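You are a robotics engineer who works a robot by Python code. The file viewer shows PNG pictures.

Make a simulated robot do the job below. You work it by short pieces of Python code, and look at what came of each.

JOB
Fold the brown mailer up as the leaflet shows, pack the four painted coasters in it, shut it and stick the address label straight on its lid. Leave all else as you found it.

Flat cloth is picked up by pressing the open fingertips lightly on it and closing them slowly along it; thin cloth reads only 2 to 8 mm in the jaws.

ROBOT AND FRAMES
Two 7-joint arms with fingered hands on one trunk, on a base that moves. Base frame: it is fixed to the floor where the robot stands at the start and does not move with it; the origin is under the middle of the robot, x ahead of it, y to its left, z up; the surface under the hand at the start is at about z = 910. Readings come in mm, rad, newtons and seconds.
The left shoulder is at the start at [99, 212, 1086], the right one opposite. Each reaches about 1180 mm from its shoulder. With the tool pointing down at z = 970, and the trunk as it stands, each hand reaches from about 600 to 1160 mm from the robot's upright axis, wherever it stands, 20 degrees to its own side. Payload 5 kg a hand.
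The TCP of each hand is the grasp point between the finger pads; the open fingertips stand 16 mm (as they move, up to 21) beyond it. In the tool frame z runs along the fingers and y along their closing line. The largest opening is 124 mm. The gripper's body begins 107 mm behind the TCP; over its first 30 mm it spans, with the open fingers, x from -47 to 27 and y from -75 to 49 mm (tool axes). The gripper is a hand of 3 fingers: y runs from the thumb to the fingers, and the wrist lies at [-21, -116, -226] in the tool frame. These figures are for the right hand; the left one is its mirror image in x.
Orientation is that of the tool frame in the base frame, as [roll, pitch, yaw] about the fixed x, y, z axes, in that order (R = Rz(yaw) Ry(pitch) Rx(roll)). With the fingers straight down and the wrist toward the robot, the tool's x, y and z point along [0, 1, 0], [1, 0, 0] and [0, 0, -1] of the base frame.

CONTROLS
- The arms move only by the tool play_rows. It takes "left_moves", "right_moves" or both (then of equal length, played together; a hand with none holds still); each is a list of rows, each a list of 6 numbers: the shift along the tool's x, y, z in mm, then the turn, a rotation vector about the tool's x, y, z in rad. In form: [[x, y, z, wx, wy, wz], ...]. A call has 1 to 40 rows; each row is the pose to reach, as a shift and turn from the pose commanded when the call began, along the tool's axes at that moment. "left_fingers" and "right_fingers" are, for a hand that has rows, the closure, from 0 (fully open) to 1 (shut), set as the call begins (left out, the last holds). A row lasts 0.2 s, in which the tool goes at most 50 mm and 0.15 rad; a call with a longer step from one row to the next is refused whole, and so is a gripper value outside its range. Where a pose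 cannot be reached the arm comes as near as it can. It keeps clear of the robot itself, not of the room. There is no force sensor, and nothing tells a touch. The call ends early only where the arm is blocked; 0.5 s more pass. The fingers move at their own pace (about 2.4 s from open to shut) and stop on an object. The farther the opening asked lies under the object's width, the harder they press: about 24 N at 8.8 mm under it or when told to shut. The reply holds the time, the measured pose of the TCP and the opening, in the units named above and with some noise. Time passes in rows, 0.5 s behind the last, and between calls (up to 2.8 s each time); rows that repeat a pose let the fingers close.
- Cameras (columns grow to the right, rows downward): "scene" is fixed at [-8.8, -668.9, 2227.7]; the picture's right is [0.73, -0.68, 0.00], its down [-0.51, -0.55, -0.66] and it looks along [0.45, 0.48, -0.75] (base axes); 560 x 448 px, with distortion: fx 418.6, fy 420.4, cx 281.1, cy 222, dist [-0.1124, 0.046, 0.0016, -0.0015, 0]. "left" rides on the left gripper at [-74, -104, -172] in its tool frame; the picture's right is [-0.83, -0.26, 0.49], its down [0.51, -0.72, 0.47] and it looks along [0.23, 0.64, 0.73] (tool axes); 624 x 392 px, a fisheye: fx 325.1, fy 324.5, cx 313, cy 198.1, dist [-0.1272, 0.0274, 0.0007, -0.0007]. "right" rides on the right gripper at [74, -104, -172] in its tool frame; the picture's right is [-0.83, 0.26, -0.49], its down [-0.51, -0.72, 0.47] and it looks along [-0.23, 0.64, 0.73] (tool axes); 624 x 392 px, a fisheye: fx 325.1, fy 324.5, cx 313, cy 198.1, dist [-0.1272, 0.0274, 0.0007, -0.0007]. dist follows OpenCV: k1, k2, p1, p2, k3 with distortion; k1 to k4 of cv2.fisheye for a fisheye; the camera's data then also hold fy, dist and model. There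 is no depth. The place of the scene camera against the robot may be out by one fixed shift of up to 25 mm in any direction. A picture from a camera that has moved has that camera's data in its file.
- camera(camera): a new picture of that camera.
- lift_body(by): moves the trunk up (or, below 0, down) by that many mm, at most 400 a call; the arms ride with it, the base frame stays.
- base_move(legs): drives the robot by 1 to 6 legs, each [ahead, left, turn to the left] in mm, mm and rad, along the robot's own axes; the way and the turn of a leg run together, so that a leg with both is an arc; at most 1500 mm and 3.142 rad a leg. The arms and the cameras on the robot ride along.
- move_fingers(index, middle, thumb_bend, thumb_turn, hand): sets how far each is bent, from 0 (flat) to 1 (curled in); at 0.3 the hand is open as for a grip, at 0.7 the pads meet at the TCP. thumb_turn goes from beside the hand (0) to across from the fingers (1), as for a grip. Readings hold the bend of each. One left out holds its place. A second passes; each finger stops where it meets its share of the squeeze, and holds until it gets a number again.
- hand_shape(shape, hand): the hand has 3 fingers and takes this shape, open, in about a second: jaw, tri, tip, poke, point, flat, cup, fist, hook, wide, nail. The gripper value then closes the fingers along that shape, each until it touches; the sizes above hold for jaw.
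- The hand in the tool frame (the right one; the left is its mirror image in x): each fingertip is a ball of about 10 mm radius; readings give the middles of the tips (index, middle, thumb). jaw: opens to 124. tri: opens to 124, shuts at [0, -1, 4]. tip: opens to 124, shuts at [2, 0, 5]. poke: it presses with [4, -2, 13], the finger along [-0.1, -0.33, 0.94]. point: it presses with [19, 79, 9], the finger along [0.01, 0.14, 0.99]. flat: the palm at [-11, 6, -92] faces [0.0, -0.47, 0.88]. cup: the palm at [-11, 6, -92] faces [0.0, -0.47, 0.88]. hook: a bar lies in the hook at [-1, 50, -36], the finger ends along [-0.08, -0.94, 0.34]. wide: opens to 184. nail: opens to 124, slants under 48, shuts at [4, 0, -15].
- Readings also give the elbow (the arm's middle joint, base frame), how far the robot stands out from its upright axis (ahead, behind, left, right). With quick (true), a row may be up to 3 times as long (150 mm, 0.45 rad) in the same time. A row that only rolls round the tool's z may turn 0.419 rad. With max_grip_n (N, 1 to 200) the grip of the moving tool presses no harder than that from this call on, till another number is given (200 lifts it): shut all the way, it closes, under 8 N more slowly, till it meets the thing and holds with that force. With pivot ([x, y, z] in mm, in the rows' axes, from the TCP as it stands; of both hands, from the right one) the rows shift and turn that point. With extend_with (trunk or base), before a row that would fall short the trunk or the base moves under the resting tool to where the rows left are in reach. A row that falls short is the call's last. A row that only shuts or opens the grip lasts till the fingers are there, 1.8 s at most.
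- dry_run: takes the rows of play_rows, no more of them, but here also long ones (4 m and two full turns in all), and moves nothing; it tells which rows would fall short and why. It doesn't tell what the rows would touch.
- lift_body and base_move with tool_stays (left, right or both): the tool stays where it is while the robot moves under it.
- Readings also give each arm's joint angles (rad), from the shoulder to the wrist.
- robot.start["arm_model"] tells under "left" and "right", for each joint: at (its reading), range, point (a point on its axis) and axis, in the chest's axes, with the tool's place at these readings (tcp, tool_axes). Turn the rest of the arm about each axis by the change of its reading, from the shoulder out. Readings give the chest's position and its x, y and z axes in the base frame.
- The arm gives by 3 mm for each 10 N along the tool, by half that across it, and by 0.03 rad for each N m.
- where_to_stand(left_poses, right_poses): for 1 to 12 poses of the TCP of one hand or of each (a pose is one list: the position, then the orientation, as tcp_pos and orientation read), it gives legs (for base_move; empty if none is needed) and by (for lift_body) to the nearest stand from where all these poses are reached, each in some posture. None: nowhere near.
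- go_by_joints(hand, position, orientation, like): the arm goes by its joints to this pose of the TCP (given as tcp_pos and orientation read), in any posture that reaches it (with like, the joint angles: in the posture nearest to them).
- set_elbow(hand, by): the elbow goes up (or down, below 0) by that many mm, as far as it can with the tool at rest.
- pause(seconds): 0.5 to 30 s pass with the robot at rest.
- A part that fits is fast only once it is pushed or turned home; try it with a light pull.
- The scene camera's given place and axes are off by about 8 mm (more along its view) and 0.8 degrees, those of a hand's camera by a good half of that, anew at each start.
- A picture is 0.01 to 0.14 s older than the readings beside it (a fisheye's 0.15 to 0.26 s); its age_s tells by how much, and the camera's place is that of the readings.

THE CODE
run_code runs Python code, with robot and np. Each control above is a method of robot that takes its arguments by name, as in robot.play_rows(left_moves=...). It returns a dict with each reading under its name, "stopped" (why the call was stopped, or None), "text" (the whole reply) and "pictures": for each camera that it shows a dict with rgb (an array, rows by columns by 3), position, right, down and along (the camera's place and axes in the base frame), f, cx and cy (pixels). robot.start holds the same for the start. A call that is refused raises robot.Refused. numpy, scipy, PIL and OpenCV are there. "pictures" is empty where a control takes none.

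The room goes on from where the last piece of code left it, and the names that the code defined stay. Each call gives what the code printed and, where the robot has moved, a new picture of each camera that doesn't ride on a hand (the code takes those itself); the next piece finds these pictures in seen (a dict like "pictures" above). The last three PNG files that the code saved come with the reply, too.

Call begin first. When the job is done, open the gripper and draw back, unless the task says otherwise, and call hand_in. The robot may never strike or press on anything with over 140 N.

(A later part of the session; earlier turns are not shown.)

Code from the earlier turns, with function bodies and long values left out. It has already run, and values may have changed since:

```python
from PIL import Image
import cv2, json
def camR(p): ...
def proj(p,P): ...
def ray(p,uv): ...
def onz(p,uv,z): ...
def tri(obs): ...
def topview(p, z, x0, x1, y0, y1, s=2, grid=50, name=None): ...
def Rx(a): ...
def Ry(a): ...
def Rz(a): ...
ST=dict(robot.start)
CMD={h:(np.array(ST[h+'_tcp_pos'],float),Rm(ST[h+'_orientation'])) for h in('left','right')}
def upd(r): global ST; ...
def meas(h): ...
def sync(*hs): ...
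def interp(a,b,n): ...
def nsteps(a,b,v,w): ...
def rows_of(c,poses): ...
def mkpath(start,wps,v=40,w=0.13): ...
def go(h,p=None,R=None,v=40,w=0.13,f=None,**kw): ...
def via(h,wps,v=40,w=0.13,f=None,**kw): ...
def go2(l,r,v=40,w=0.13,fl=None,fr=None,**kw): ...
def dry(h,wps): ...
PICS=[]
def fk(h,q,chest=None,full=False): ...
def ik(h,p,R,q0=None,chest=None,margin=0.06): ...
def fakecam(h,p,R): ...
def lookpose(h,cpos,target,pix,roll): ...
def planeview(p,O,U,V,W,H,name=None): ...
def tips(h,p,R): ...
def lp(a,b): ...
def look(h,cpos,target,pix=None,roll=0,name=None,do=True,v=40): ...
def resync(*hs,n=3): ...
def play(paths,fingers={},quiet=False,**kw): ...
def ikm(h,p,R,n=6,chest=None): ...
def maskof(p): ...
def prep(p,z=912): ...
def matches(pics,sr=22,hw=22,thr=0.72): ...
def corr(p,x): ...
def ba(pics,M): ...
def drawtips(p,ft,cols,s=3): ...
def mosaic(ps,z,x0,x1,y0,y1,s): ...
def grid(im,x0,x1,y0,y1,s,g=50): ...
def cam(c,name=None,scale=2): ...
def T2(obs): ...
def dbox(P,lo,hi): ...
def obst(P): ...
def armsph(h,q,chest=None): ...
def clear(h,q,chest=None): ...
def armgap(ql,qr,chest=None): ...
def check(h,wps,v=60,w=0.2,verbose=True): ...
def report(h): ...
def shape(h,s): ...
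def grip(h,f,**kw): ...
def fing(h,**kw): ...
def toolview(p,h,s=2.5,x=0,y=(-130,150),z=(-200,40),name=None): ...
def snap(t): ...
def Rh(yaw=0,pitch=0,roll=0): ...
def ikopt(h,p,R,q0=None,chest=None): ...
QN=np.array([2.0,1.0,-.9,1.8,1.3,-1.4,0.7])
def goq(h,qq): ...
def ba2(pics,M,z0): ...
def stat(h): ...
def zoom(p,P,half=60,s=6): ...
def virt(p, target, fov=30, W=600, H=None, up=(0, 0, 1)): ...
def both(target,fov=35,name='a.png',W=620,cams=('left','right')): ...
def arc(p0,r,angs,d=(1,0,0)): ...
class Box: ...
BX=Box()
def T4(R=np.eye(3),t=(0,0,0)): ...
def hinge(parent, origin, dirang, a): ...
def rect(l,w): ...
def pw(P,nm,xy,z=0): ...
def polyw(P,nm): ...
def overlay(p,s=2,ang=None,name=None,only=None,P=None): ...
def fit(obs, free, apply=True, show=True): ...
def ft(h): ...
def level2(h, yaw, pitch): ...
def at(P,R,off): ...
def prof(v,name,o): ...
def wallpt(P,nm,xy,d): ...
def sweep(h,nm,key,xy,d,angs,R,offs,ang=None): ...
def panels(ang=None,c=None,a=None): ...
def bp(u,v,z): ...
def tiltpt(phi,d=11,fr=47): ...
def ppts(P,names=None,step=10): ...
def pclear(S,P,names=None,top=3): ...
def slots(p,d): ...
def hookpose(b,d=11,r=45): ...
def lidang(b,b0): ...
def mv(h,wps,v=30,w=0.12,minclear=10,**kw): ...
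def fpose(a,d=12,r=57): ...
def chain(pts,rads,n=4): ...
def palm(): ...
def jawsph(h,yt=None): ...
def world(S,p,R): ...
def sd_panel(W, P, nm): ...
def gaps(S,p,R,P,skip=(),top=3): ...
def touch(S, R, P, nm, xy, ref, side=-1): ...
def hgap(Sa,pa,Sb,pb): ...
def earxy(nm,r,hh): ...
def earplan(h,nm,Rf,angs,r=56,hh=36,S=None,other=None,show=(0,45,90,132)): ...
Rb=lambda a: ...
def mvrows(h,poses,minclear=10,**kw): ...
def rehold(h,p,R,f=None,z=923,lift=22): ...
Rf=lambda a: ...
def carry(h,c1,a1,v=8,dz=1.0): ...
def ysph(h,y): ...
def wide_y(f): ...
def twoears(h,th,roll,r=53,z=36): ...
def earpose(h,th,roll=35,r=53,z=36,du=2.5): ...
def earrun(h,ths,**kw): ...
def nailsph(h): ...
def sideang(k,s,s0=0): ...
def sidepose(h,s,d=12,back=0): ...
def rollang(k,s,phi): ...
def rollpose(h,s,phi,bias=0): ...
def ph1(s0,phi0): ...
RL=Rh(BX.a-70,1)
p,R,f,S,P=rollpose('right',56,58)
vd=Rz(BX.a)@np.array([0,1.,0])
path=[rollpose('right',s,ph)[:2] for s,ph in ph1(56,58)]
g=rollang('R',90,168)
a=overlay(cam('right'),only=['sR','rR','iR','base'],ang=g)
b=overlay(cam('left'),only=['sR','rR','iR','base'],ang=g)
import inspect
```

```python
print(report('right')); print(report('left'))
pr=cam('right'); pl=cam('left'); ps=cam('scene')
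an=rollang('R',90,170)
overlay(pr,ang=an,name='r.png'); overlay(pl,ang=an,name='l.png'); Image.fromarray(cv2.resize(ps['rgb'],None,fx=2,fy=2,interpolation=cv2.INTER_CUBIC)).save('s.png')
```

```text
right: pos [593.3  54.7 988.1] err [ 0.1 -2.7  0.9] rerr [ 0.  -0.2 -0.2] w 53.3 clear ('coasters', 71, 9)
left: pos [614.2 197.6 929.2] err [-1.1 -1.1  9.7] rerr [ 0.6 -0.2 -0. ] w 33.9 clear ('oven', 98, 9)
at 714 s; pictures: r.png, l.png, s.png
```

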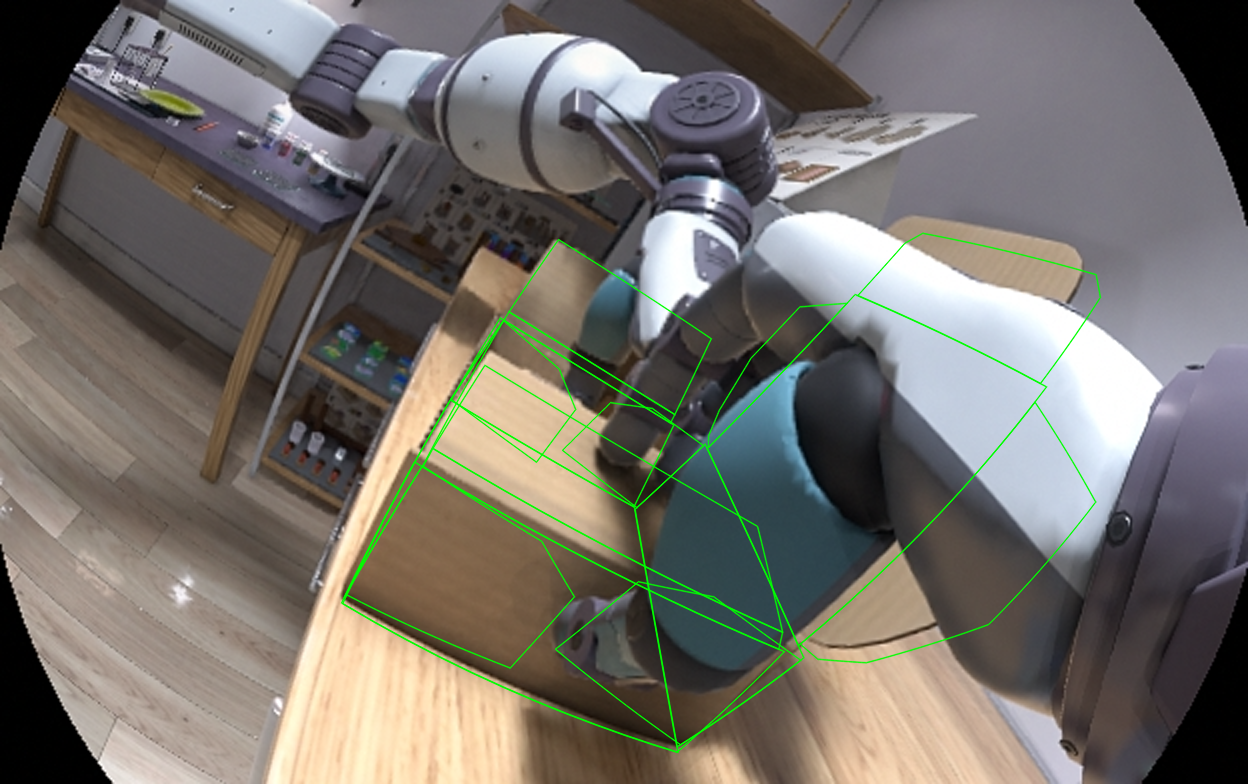

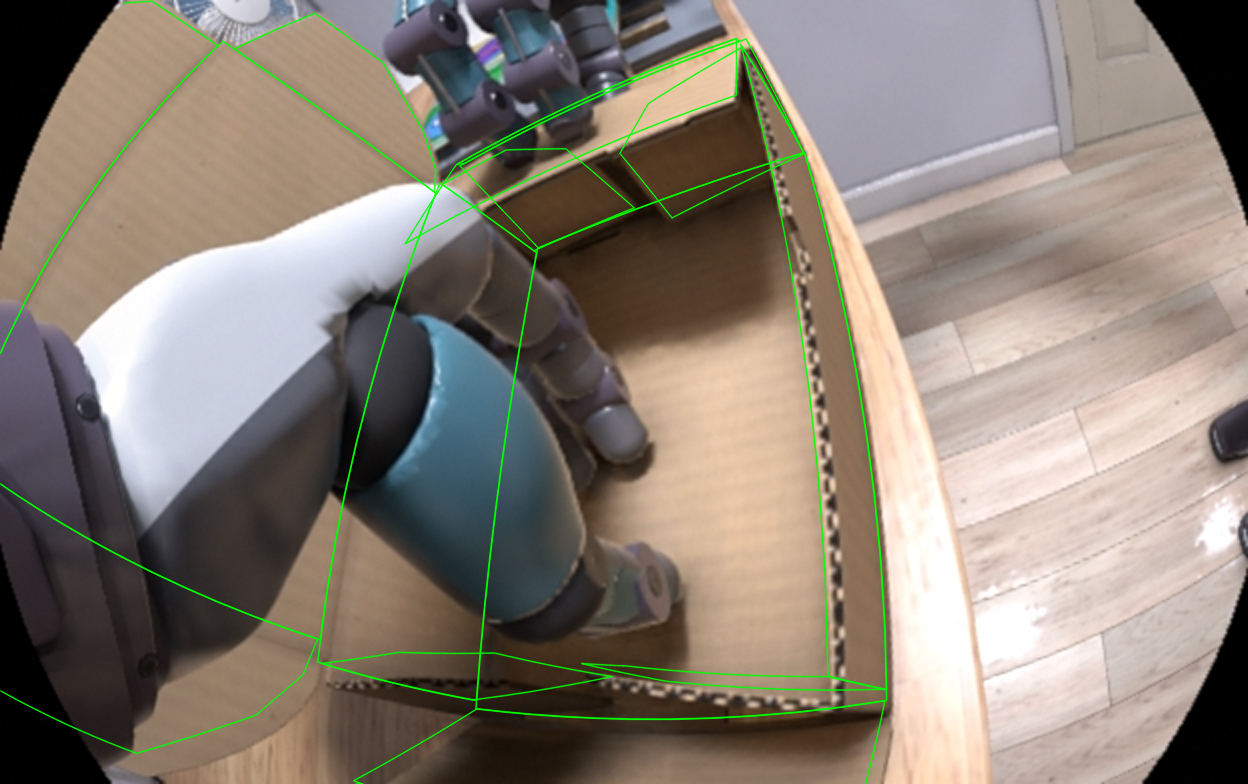

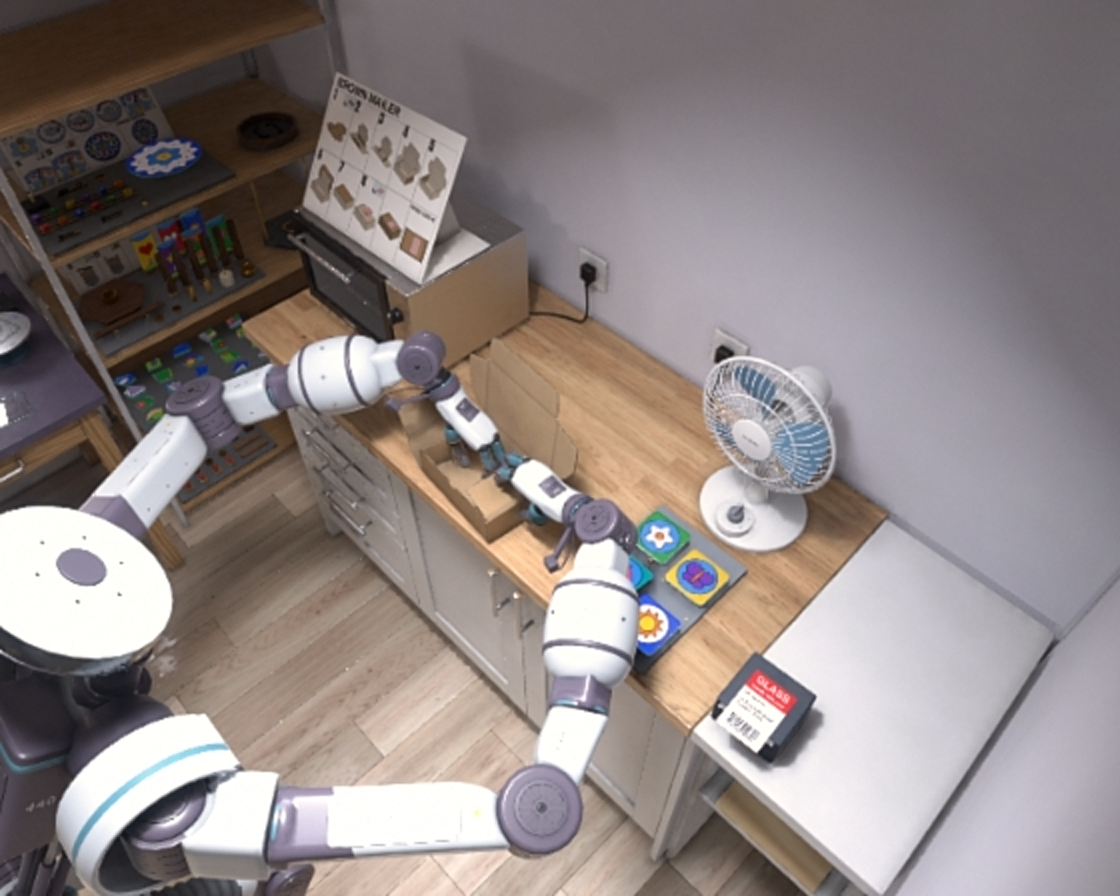

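```python
q=np.array(ST['right_joint angles'])
print('cur',CMD['right'][0].round(1))
for phi in [168,172,180,190,200,210,220,230,240,250,260,270]:
    p,R,f,S,P=rollpose('right',90,phi,2)
    q,e=ik('right',p,R,q,margin=0.02)
    W=world(S,p,R)
    print(phi,p.round(1),'pitch',round(np.degrees(np.arcsin(np.clip(R[2,1],-1,1))),1),'f',round(f,2),gaps(S,p,R,P,top=5),'ik',round(e,1),clear('right',q),'zmin',round((W[:,2]-W[:,3]).min(),1) if W.shape[1]>3 else None)
```

```text
cur [593.2  57.4 987.2]
168 [593.2  57.4 987.2] pitch 35.0 f 0.57 [(0, 'iR', 12), (3, 'sR', 38), (8, 'rR', 38), (17, 'eFR', 38), (25, 'eBR', 38)] ik 0.0 ('coasters', 71, 9) zmin 953.5
172 [593.3  61.3 982. ] pitch 35.4 f 0.58 [(-2, 'iR', 12), (-2, 'sR', 38), (8, 'rR', 36), (12, 'eFR', 38), (20, 'eBR', 38)] ik 0.0 ('coasters', 65, 9) zmin 948.5
180 [593.4  62.8 978.5] pitch 29.5 f 0.59 [(-2, 'iR', 12), (-2, 'sR', 38), (7, 'rR', 36), (12, 'eFR', 38), (20, 'eBR', 38)] ik 0.0 ('coasters', 83, 9) zmin 948.5
190 [593.5  64.  973.9] pitch 22.1 f 0.61 [(-2, 'iR', 12), (-2, 'sR', 38), (6, 'rR', 36), (12, 'eFR', 38), (20, 'eBR', 38)] ik 0.0 ('coasters', 105, 9) zmin 948.5
200 [593.5  64.5 969.3] pitch 14.4 f 0.63 [(-2, 'iR', 12), (-2, 'sR', 38), (4, 'rR', 35), (12, 'eFR', 38), (20, 'eBR', 38)] ik 0.0 ('coasters', 125, 9) zmin 948.5
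210 [593.5  64.1 964.7] pitch 6.7 f 0.66 [(-2, 'iR', 12), (-2, 'sR', 38), (2, 'rR', 35), (12, 'eFR', 38), (20, 'eBR', 38)] ik 0.0 ('counter', 134, 15) zmin 948.5
220 [593.3  62.3 961. ] pitch 1.3 f 0.69 [(-2, 'iR', 12), (-2, 'sR', 38), (2, 'rR', 34), (12, 'eFR', 38), (18, 'eBR', 25)] ik 0.0 ('counter', 133, 15) zmin 946.5
230 [593.1  59.4 958.2] pitch -1.9 f 0.74 [(-2, 'iR', 12), (-2, 'sR', 38), (1, 'rR', 34), (12, 'eBR', 25), (12, 'eFR', 38)] ik 0.0 ('counter', 132, 15) zmin 942.1
240 [592.9  56.4 956. ] pitch -4.3 f 0.79 [(-2, 'iR', 12), (-2, 'sR', 38), (1, 'rR', 34), (6, 'eBR', 25), (11, 'eFR', 12)] ik 0.0 ('counter', 131, 15) zmin 939.1
250 [592.7  53.4 954.6] pitch -5.3 f 0.83 [(-2, 'sR', 38), (-1, 'iR', 12), (0, 'eBR', 25), (2, 'rR', 34), (5, 'eFR', 12)] ik 0.0 ('counter', 129, 15) zmin 937.6
260 [592.5  50.6 953.9] pitch -4.4 f 0.88 [(-6, 'eBR', 25), (-2, 'sR', 38), (-1, 'eFR', 12), (-1, 'iR', 12), (3, 'rR', 34)] ik 0.0 ('counter', 128, 15) zmin 937.3
270 [592.3  47.9 953.7] pitch -1.2 f 0.92 [(-11, 'eBR', 25), (-6, 'eFR', 12), (-2, 'sR', 38), (0, 'iR', 12), (5, 'rR', 34)] ik 0.0 ('counter', 127, 15) zmin 938.0
at 714 s; pictures: none, as the robot has not moved
```

```python
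def rollrun(h,phis,bias=2,s=90,**kw):
    for phi in phis:
        p,R,f,S,P=rollpose(h,s,phi,bias); c=CMD[h]; n=max(2,nsteps(c,(p,R),5,0.05))
        if not play({h:interp(c,(p,R),n)},{h:f},quiet=True,**kw): raise RuntimeError('stopped')
    print(report(h))
rollrun('right',[172],bias=1)
rollrun('right',[178,184,190,196,202,208,214,220])
pr=cam('right'); pl=cam('left')
an=rollang('R',90,220)
overlay(pr,ang=an,name='r.png',only=['sR','rR','iR','front']); overlay(pl,ang=an,name='l.png',only=['sR','rR','iR','base'])
print(stat('right'))
```

```text
right: pos [593.7  59.7 982.1] err [ 0.5 -1.1  0.1] rerr [ 0.2 -0.1 -0.1] w 53.4 clear ('coasters', 67, 9)
right: pos [594.3  60.8 962.5] err [ 1.  -1.5  1.5] rerr [ 0.2 -0.3  0.1] w 38.6 clear ('counter', 135, 15)
cmd [593.3  62.3 961. ] err [ 1.  -1.5  1.5] tips [[587.6, 89.0, 958.3], [611.1, 89.1, 958.4], [592.1, 32.9, 958.3]] ft [[8.8, 27.5, 4.9], [-14.6, 29.3, 5.0], [0.1, -28.1, 3.4]] rerr [ 0.2 -0.3  0.1]
at 722 s; pictures: scene, r.png, l.png
```

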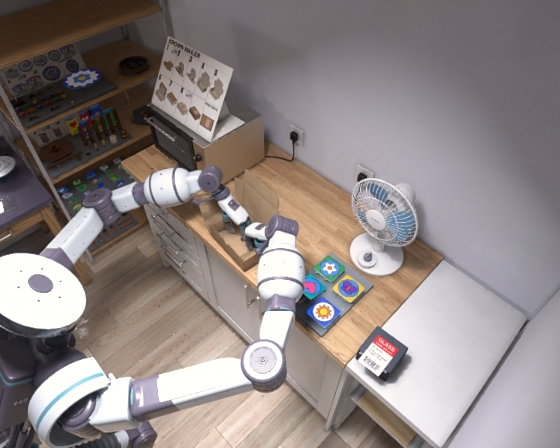

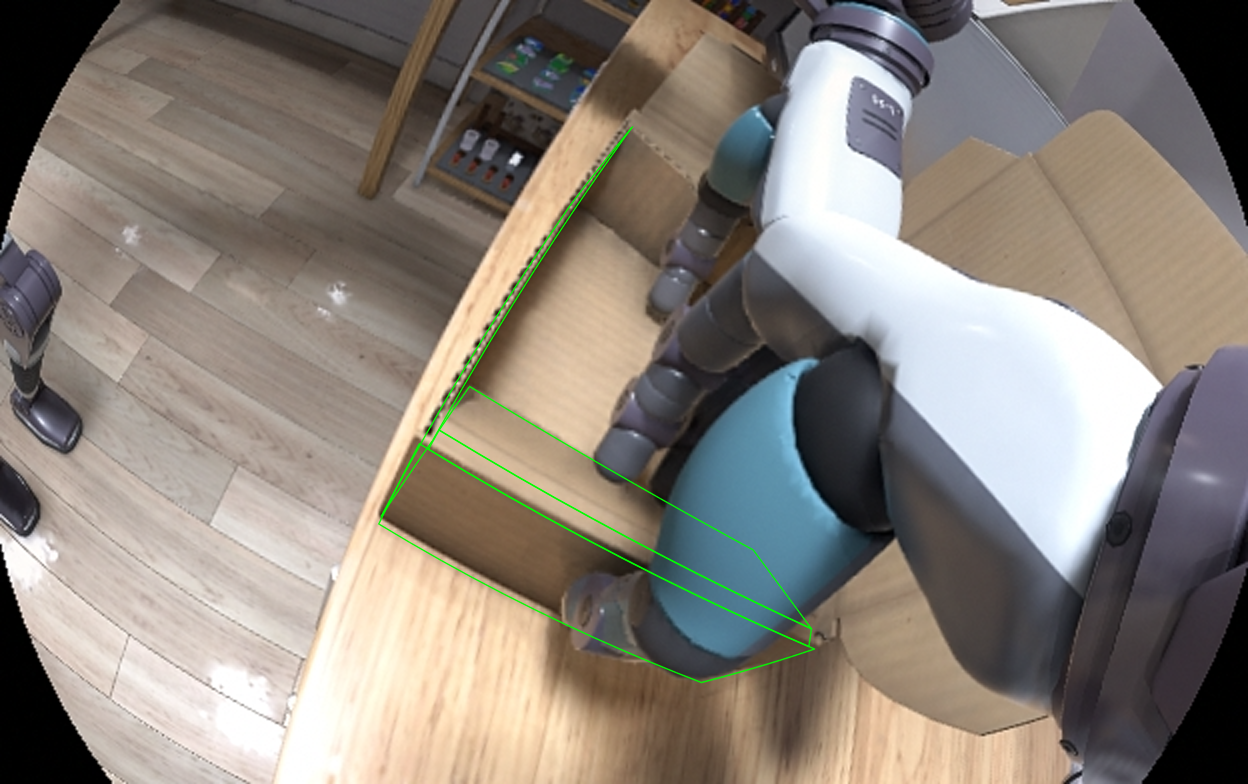

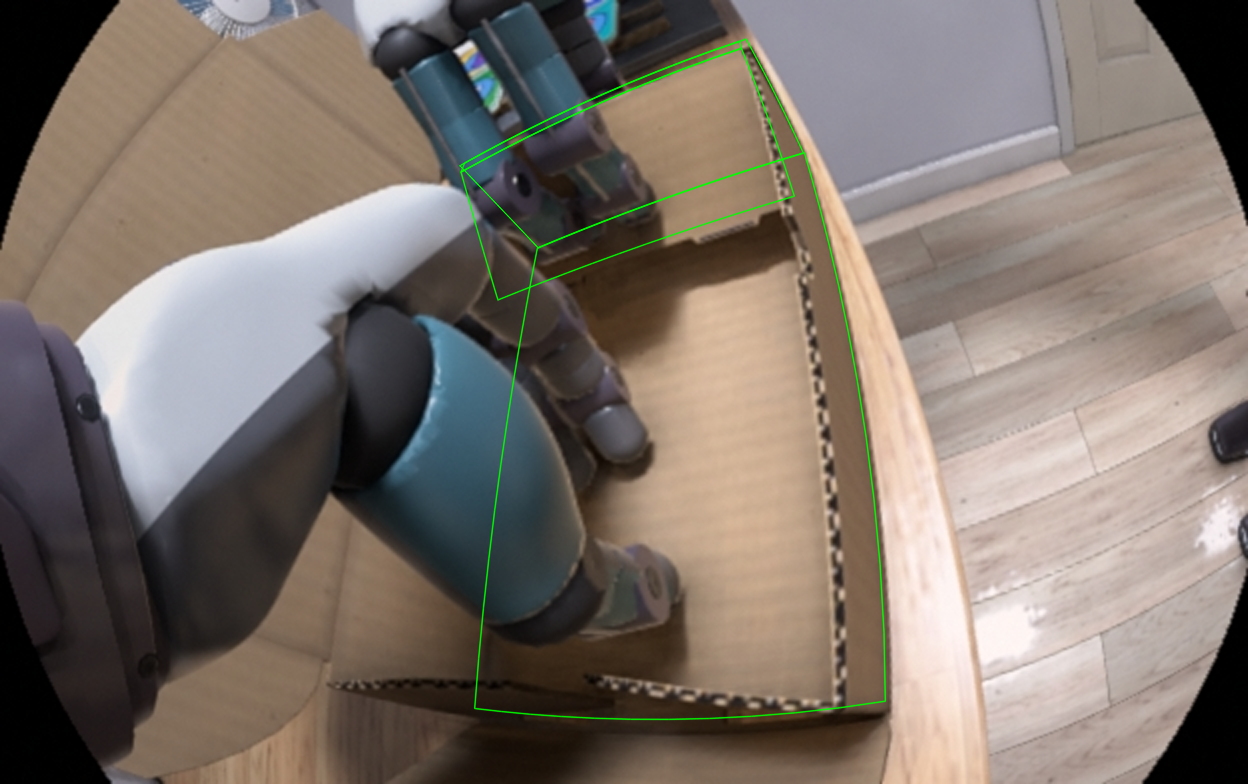

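```python
rollrun('right',[226,232,238,244,250])
pr=cam('right'); pl=cam('left')
an=rollang('R',90,250)
overlay(pr,ang=an,name='r.png',only=['sR','rR','iR']); 
def crop(p,box,name,s=4):
    x0,y0,x1,y1=[int(v/2) for v in box]; im=cv2.resize(p['rgb'][y0:y1,x0:x1],None,fx=s,fy=s,interpolation=cv2.INTER_CUBIC); Image.fromarray(im).save(name)
crop(pl,(350,0,950,400),'l.png')
print(stat('right'))
```

```text
right: pos [593.3  50.8 955.8] err [ 0.6 -2.6  1.2] rerr [-0.2  0.   0.2] w 21.2 clear ('counter', 130, 15)
cmd [592.7  53.4 954.6] err [ 0.6 -2.6  1.2] tips [[586.0, 67.2, 950.5], [610.9, 67.6, 950.5], [591.3, 32.6, 955.5]] ft [[8.5, 16.3, 3.8], [-16.3, 18.5, 3.6], [0.7, -18.2, 2.0]] rerr [-0.2  0.   0.2]
at 727 s; pictures: scene, r.png, l.png
```

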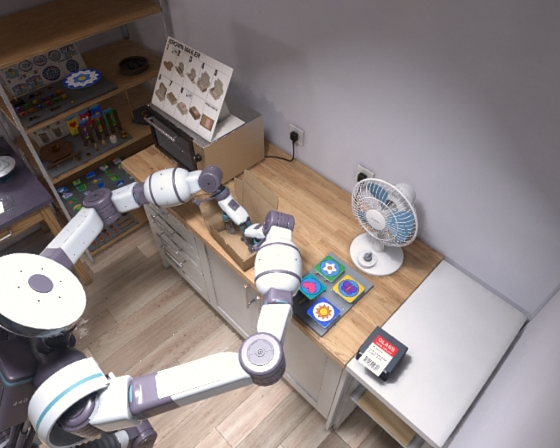

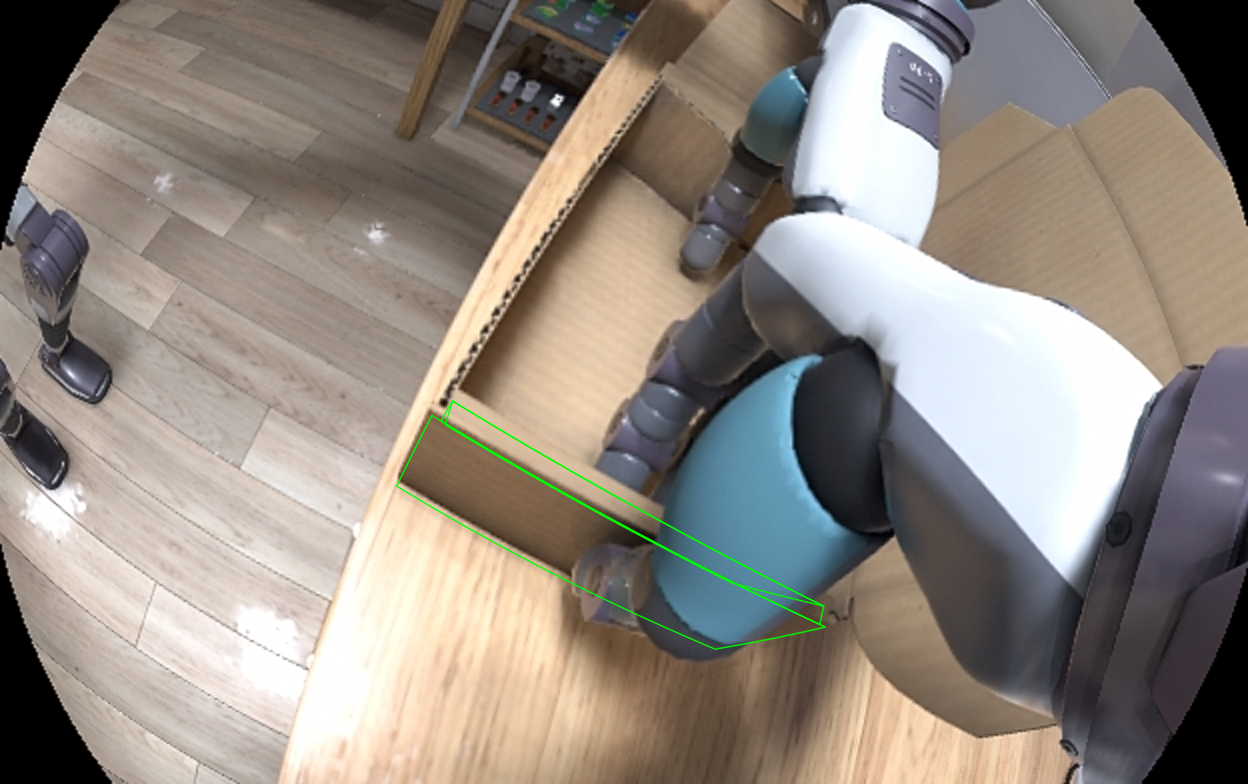

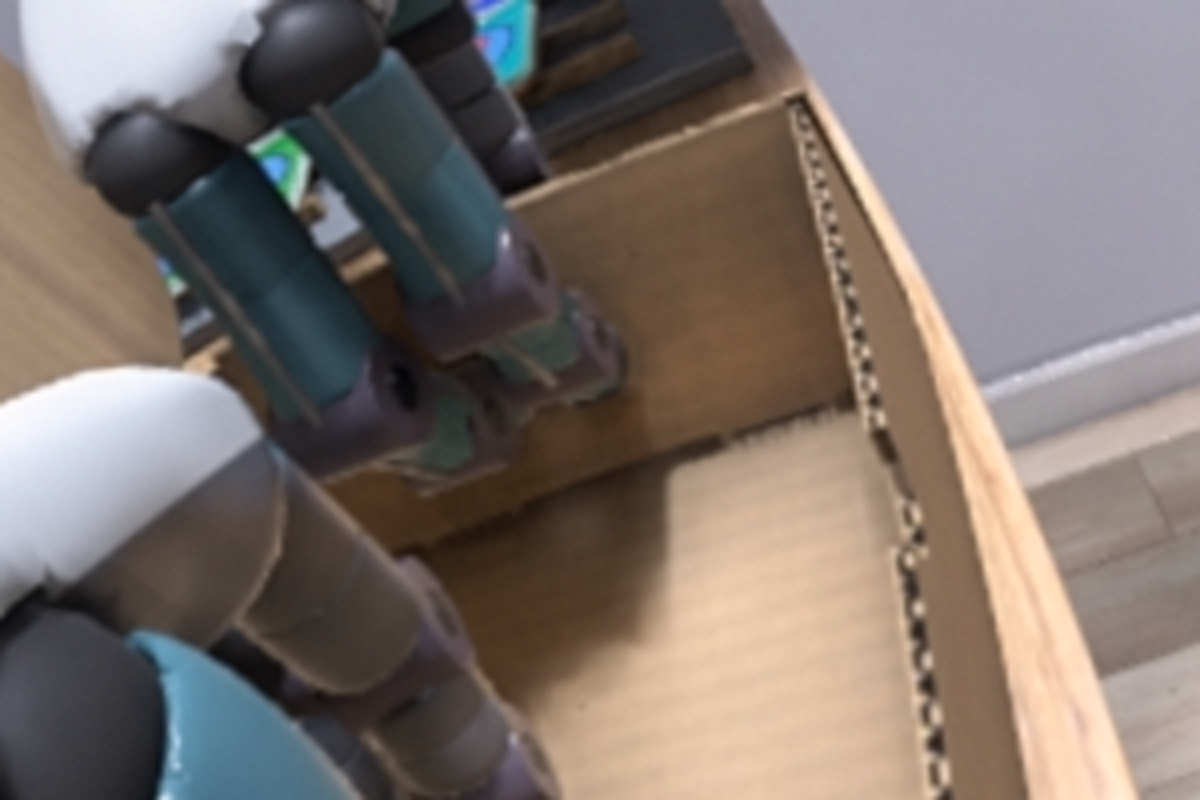

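```python
rollrun('right',[254,258,262,266,270],bias=1.5)
print(stat('right'))
grip('right',1.0)
print(stat('right'), ST['right_gripper_width'])
pr=cam('right'); pl=cam('left')
an=rollang('R',90,270)
overlay(pr,ang=an,name='r.png',only=['sR','rR']); 
crop(pl,(350,0,950,400),'l.png')
```

```text
right: pos [594.3  47.  952.8] err [ 2.1 -0.7 -0.9] rerr [-0.  -0.2  0.3] w 14.9 clear ('counter', 128, 15)
cmd [592.2  47.7 953.7] err [ 2.1 -0.7 -0.9] tips [[587.6, 61.5, 948.0], [610.3, 60.8, 949.1], [591.8, 32.9, 951.0]] ft [[7.7, 14.1, 4.5], [-15.0, 15.0, 3.5], [1.5, -14.2, 2.1]] rerr [-0.  -0.2  0.3]
right grip 1.0 [0.7, 0.69, 0.67, 1.0] [[8.1, 12.6, 2.5], [-16.2, 13.0, 3.1], [-0.3, -11.1, 2.0]] 11.5
cmd [592.2  47.7 953.7] err [ 0.5 -2.2 -1.2] tips [[585.5, 58.6, 949.7], [609.8, 57.2, 949.2], [592.2, 34.4, 950.7]] ft [[8.1, 12.6, 2.5], [-16.2, 13.0, 3.1], [-0.3, -11.1, 2.0]] rerr [-0.  -0.2  0.3] 11.5
at 732 s; pictures: scene, r.png, l.png
```

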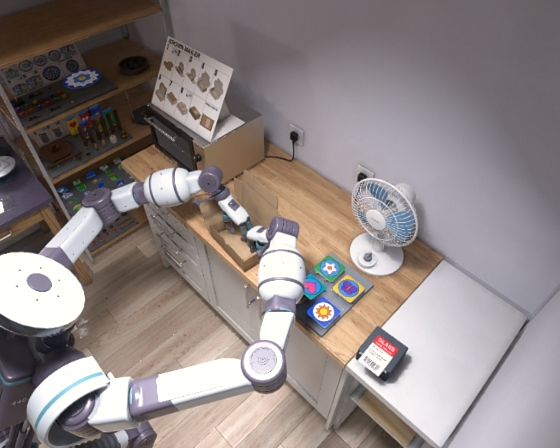

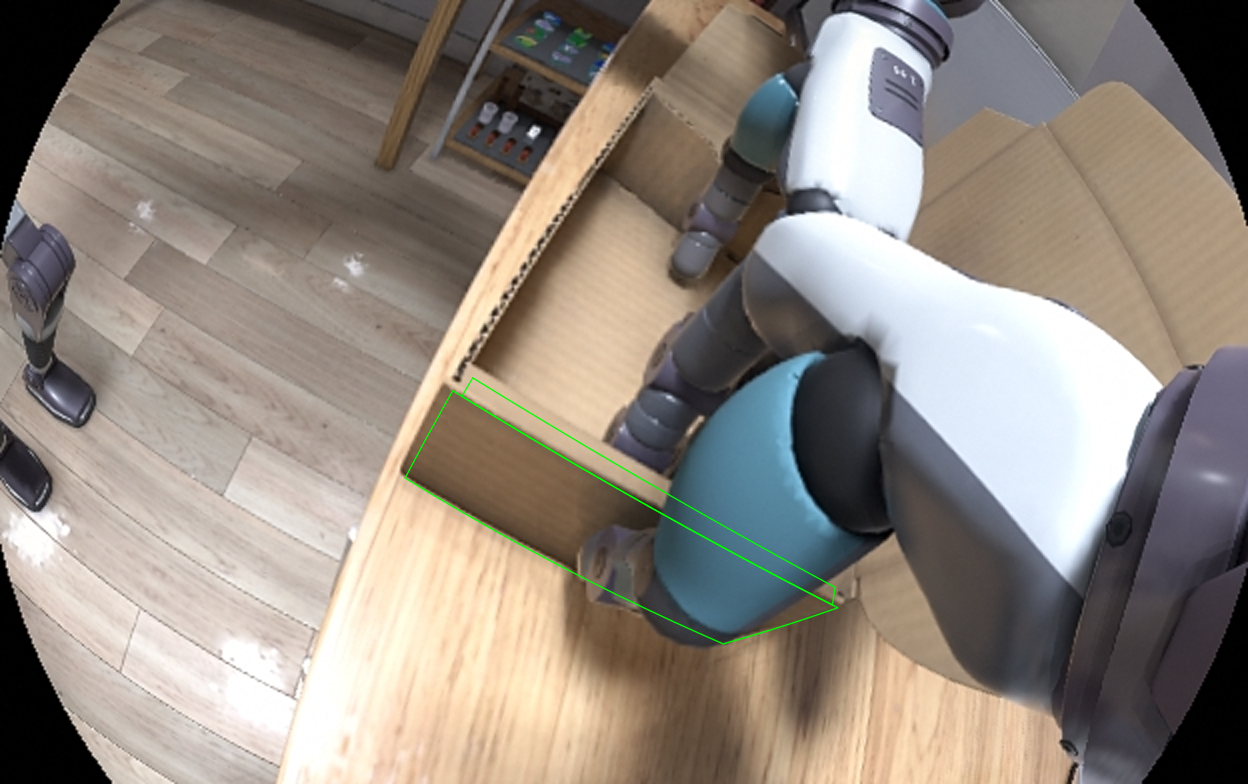

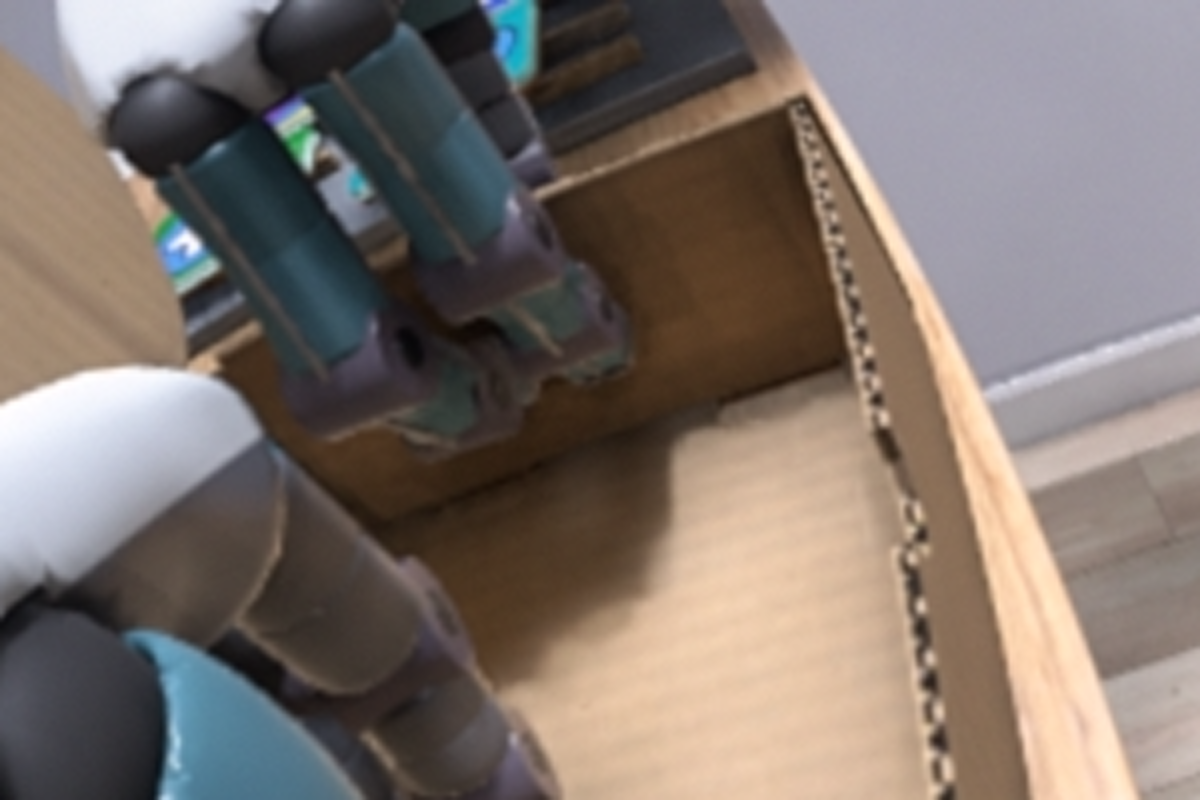

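```python
imgs=[cam('left') for i in range(4)]
avg=dict(imgs[0]); avg['rgb']=np.mean([i['rgb'] for i in imgs],0).astype(np.uint8)
def gam(im,g=0.6): return (255*(im/255.)**g).astype(np.uint8)
a2=dict(avg); a2['rgb']=gam(avg['rgb'])
crop(a2,(520,140,820,300),'l.png',s=8)
print(len(PICS))
```

```text
145
at 732 s; pictures: l.png
```

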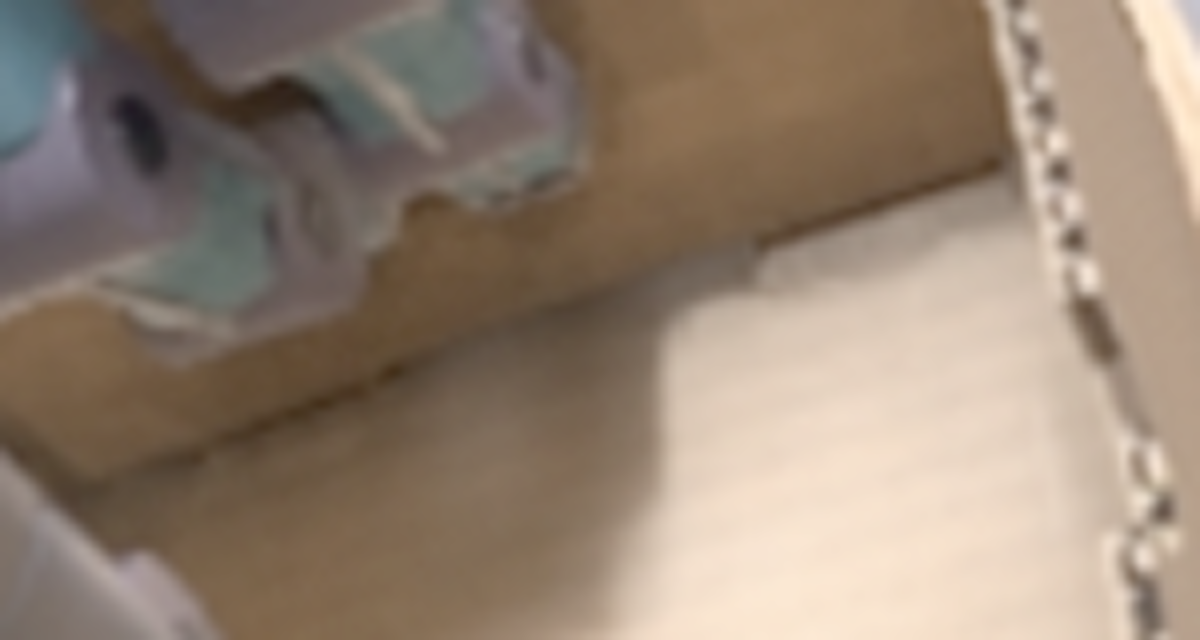

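```python
idx=[i for i,p in enumerate(PICS) if p['cam']=='left'][-9:]
print(idx,[PICS[i]['position'].round(1) for i in idx])
def cr(p,box,s=6,g=0.6):
    x0,y0,x1,y1=[int(v/2) for v in box]; return cv2.resize(gam(p['rgb'][y0:y1,x0:x1],g),None,fx=s,fy=s,interpolation=cv2.INTER_CUBIC)
L=[PICS[idx[-8]],PICS[idx[-7]],PICS[idx[-6]],avg]
ims=[cr(p,(540,150,820,290),5) for p in L]
Image.fromarray(np.vstack([np.hstack(ims[:2]),np.hstack(ims[2:])])).save('l.png')
```

```text
[131, 133, 136, 138, 140, 141, 142, 143, 144] [array([ 519. ,  288.1, 1093.4]), array([ 519. ,  288.1, 1093.4]), array([ 518.7,  288.1, 1093.2]), array([ 518.7,  287.8, 1092.9]), array([ 517.4,  287.1, 1092.4]), array([ 517.4,  287.1, 1092.4]), array([ 517.4,  287.1, 1092.4]), array([ 517.4,  287.1, 1092.4]), array([ 517.4,  287.1, 1092.4])]
at 732 s; pictures: l.png
```

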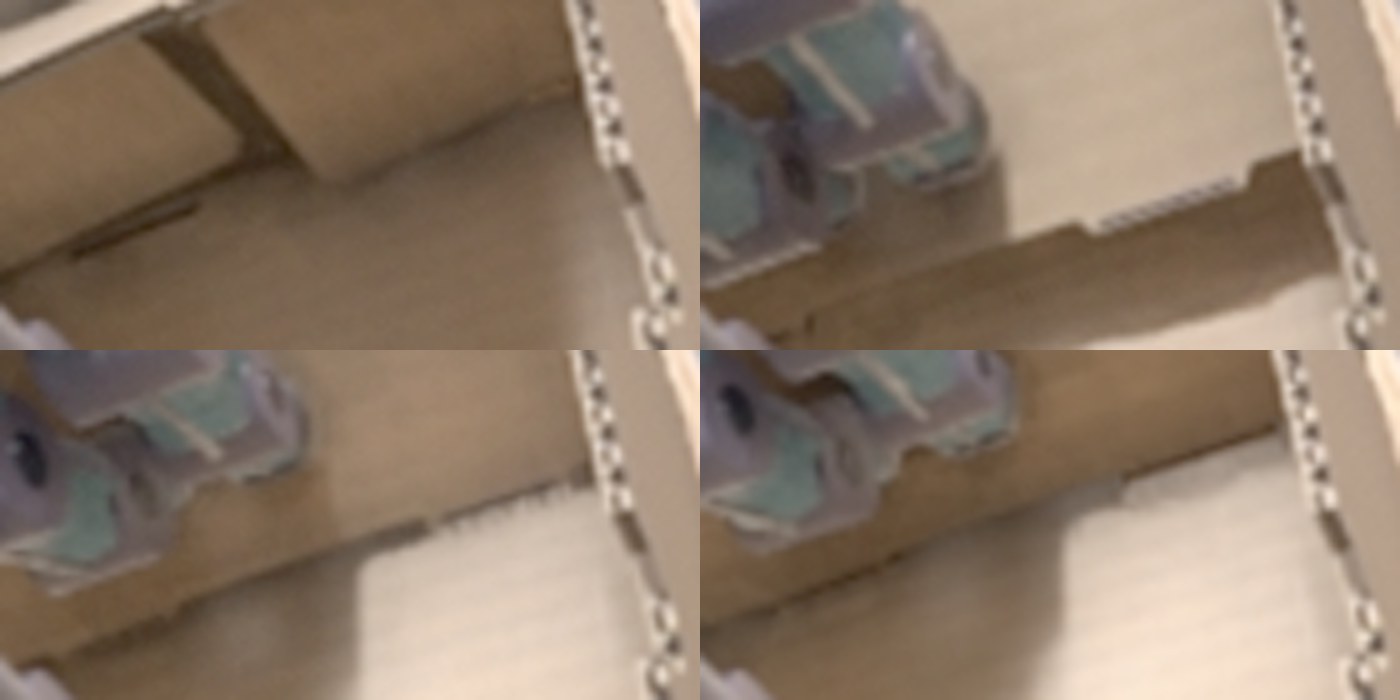

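```python
def avgcam(c,n=4):
    imgs=[cam(c) for i in range(n)]
    a=dict(imgs[0]); a['rgb']=np.mean([i['rgb'] for i in imgs],0).astype(np.uint8); return a
p0,R0=CMD['right']
vdir=Rz(BX.a)@np.array([0,1.,0])
go('right',p0-vdir*3.5,R0,v=2)
print(stat('right'), ST['right_gripper_width'])
a1=avgcam('left')
Image.fromarray(np.hstack([cr(avg,(540,150,820,290),5),cr(a1,(540,150,820,290),5)])).save('l.png')
pr=cam('right'); overlay(pr,ang=an,name='r.png',only=['sR','rR']); 
```

```text
right: pos [593.   43.9 952.6] err [ 1.  -0.3 -1.1] rerr [ 0.1 -0.3  0.3] w 11.2 clear ('counter', 127, 15)
cmd [592.   44.2 953.7] err [ 1.  -0.3 -1.1] tips [[586.6, 56.6, 948.7], [610.6, 55.8, 948.8], [592.5, 32.8, 950.8]] ft [[7.3, 12.3, 3.6], [-16.7, 13.2, 3.7], [-0.3, -11.1, 2.0]] rerr [ 0.1 -0.3  0.3] 11.2
at 733 s; pictures: scene, l.png, r.png
```

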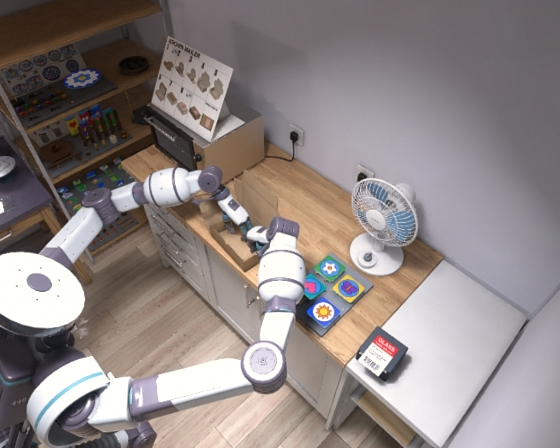

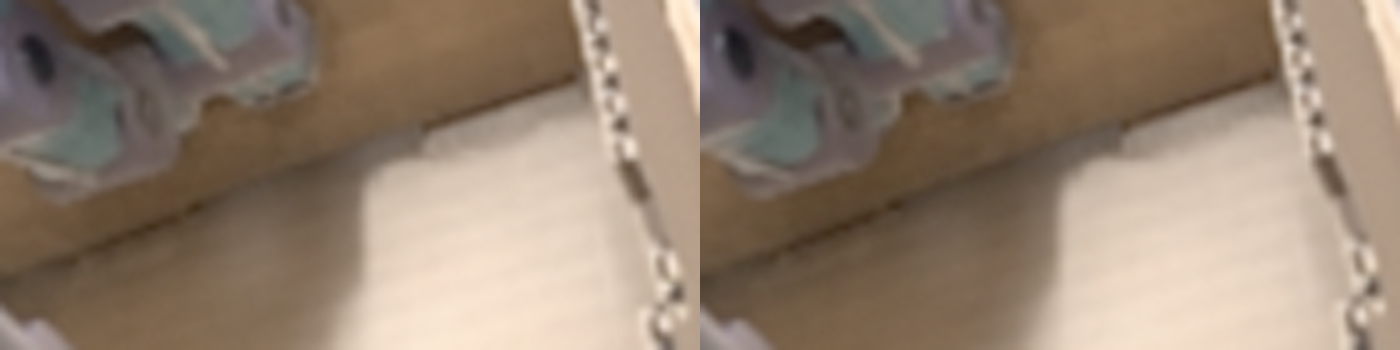

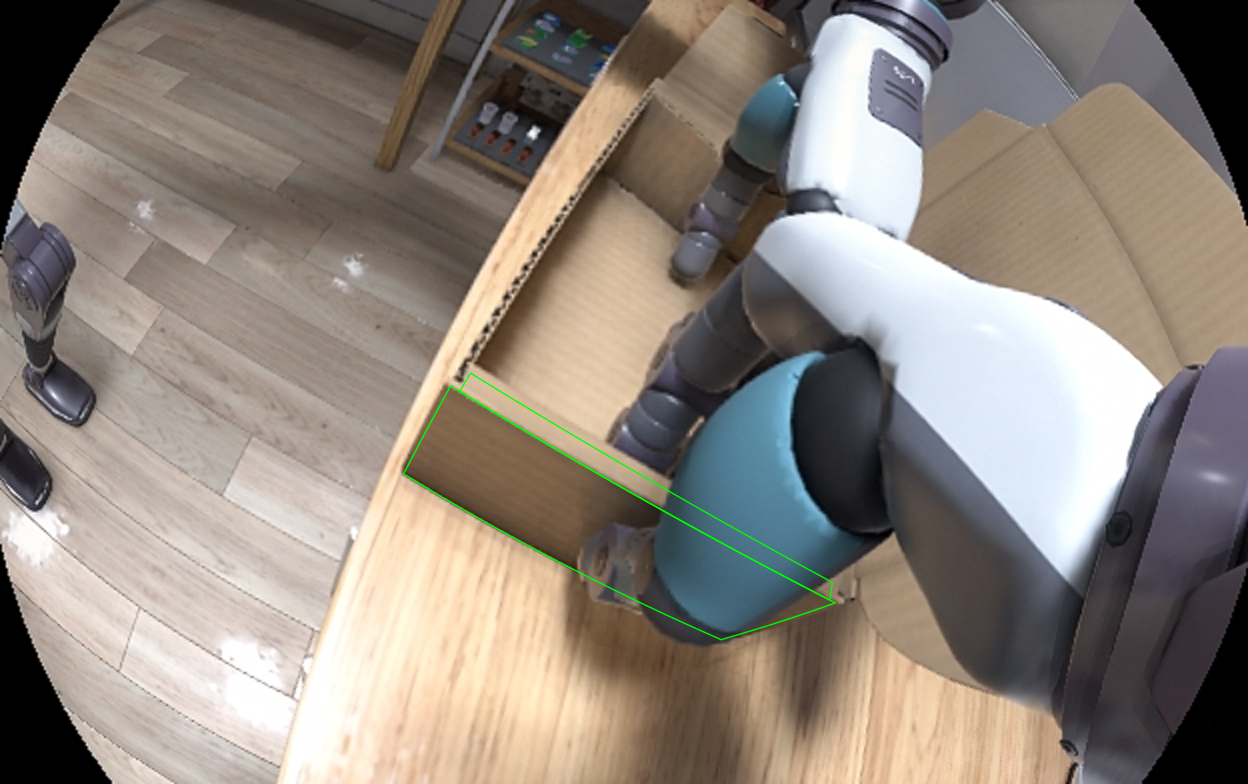

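```python
grip('right',0.80)
robot.pause(seconds=0.5)
a2=avgcam('left')
Image.fromarray(np.hstack([cr(a1,(540,150,820,290),5),cr(a2,(540,150,820,290),5)])).save('l.png')
pr=cam('right'); overlay(pr,ang=an,name='r.png',only=['sR','rR']); 
crop(a2,(350,0,950,400),'l2.png')
```

```text
right grip 0.8 [0.6, 0.6, 0.61, 1.0] [[8.0, 25.0, 4.9], [-14.4, 24.4, 4.8], [-0.2, -23.1, 2.9]] 27.1
at 736 s; pictures: scene, l.png, r.png, l2.png
```

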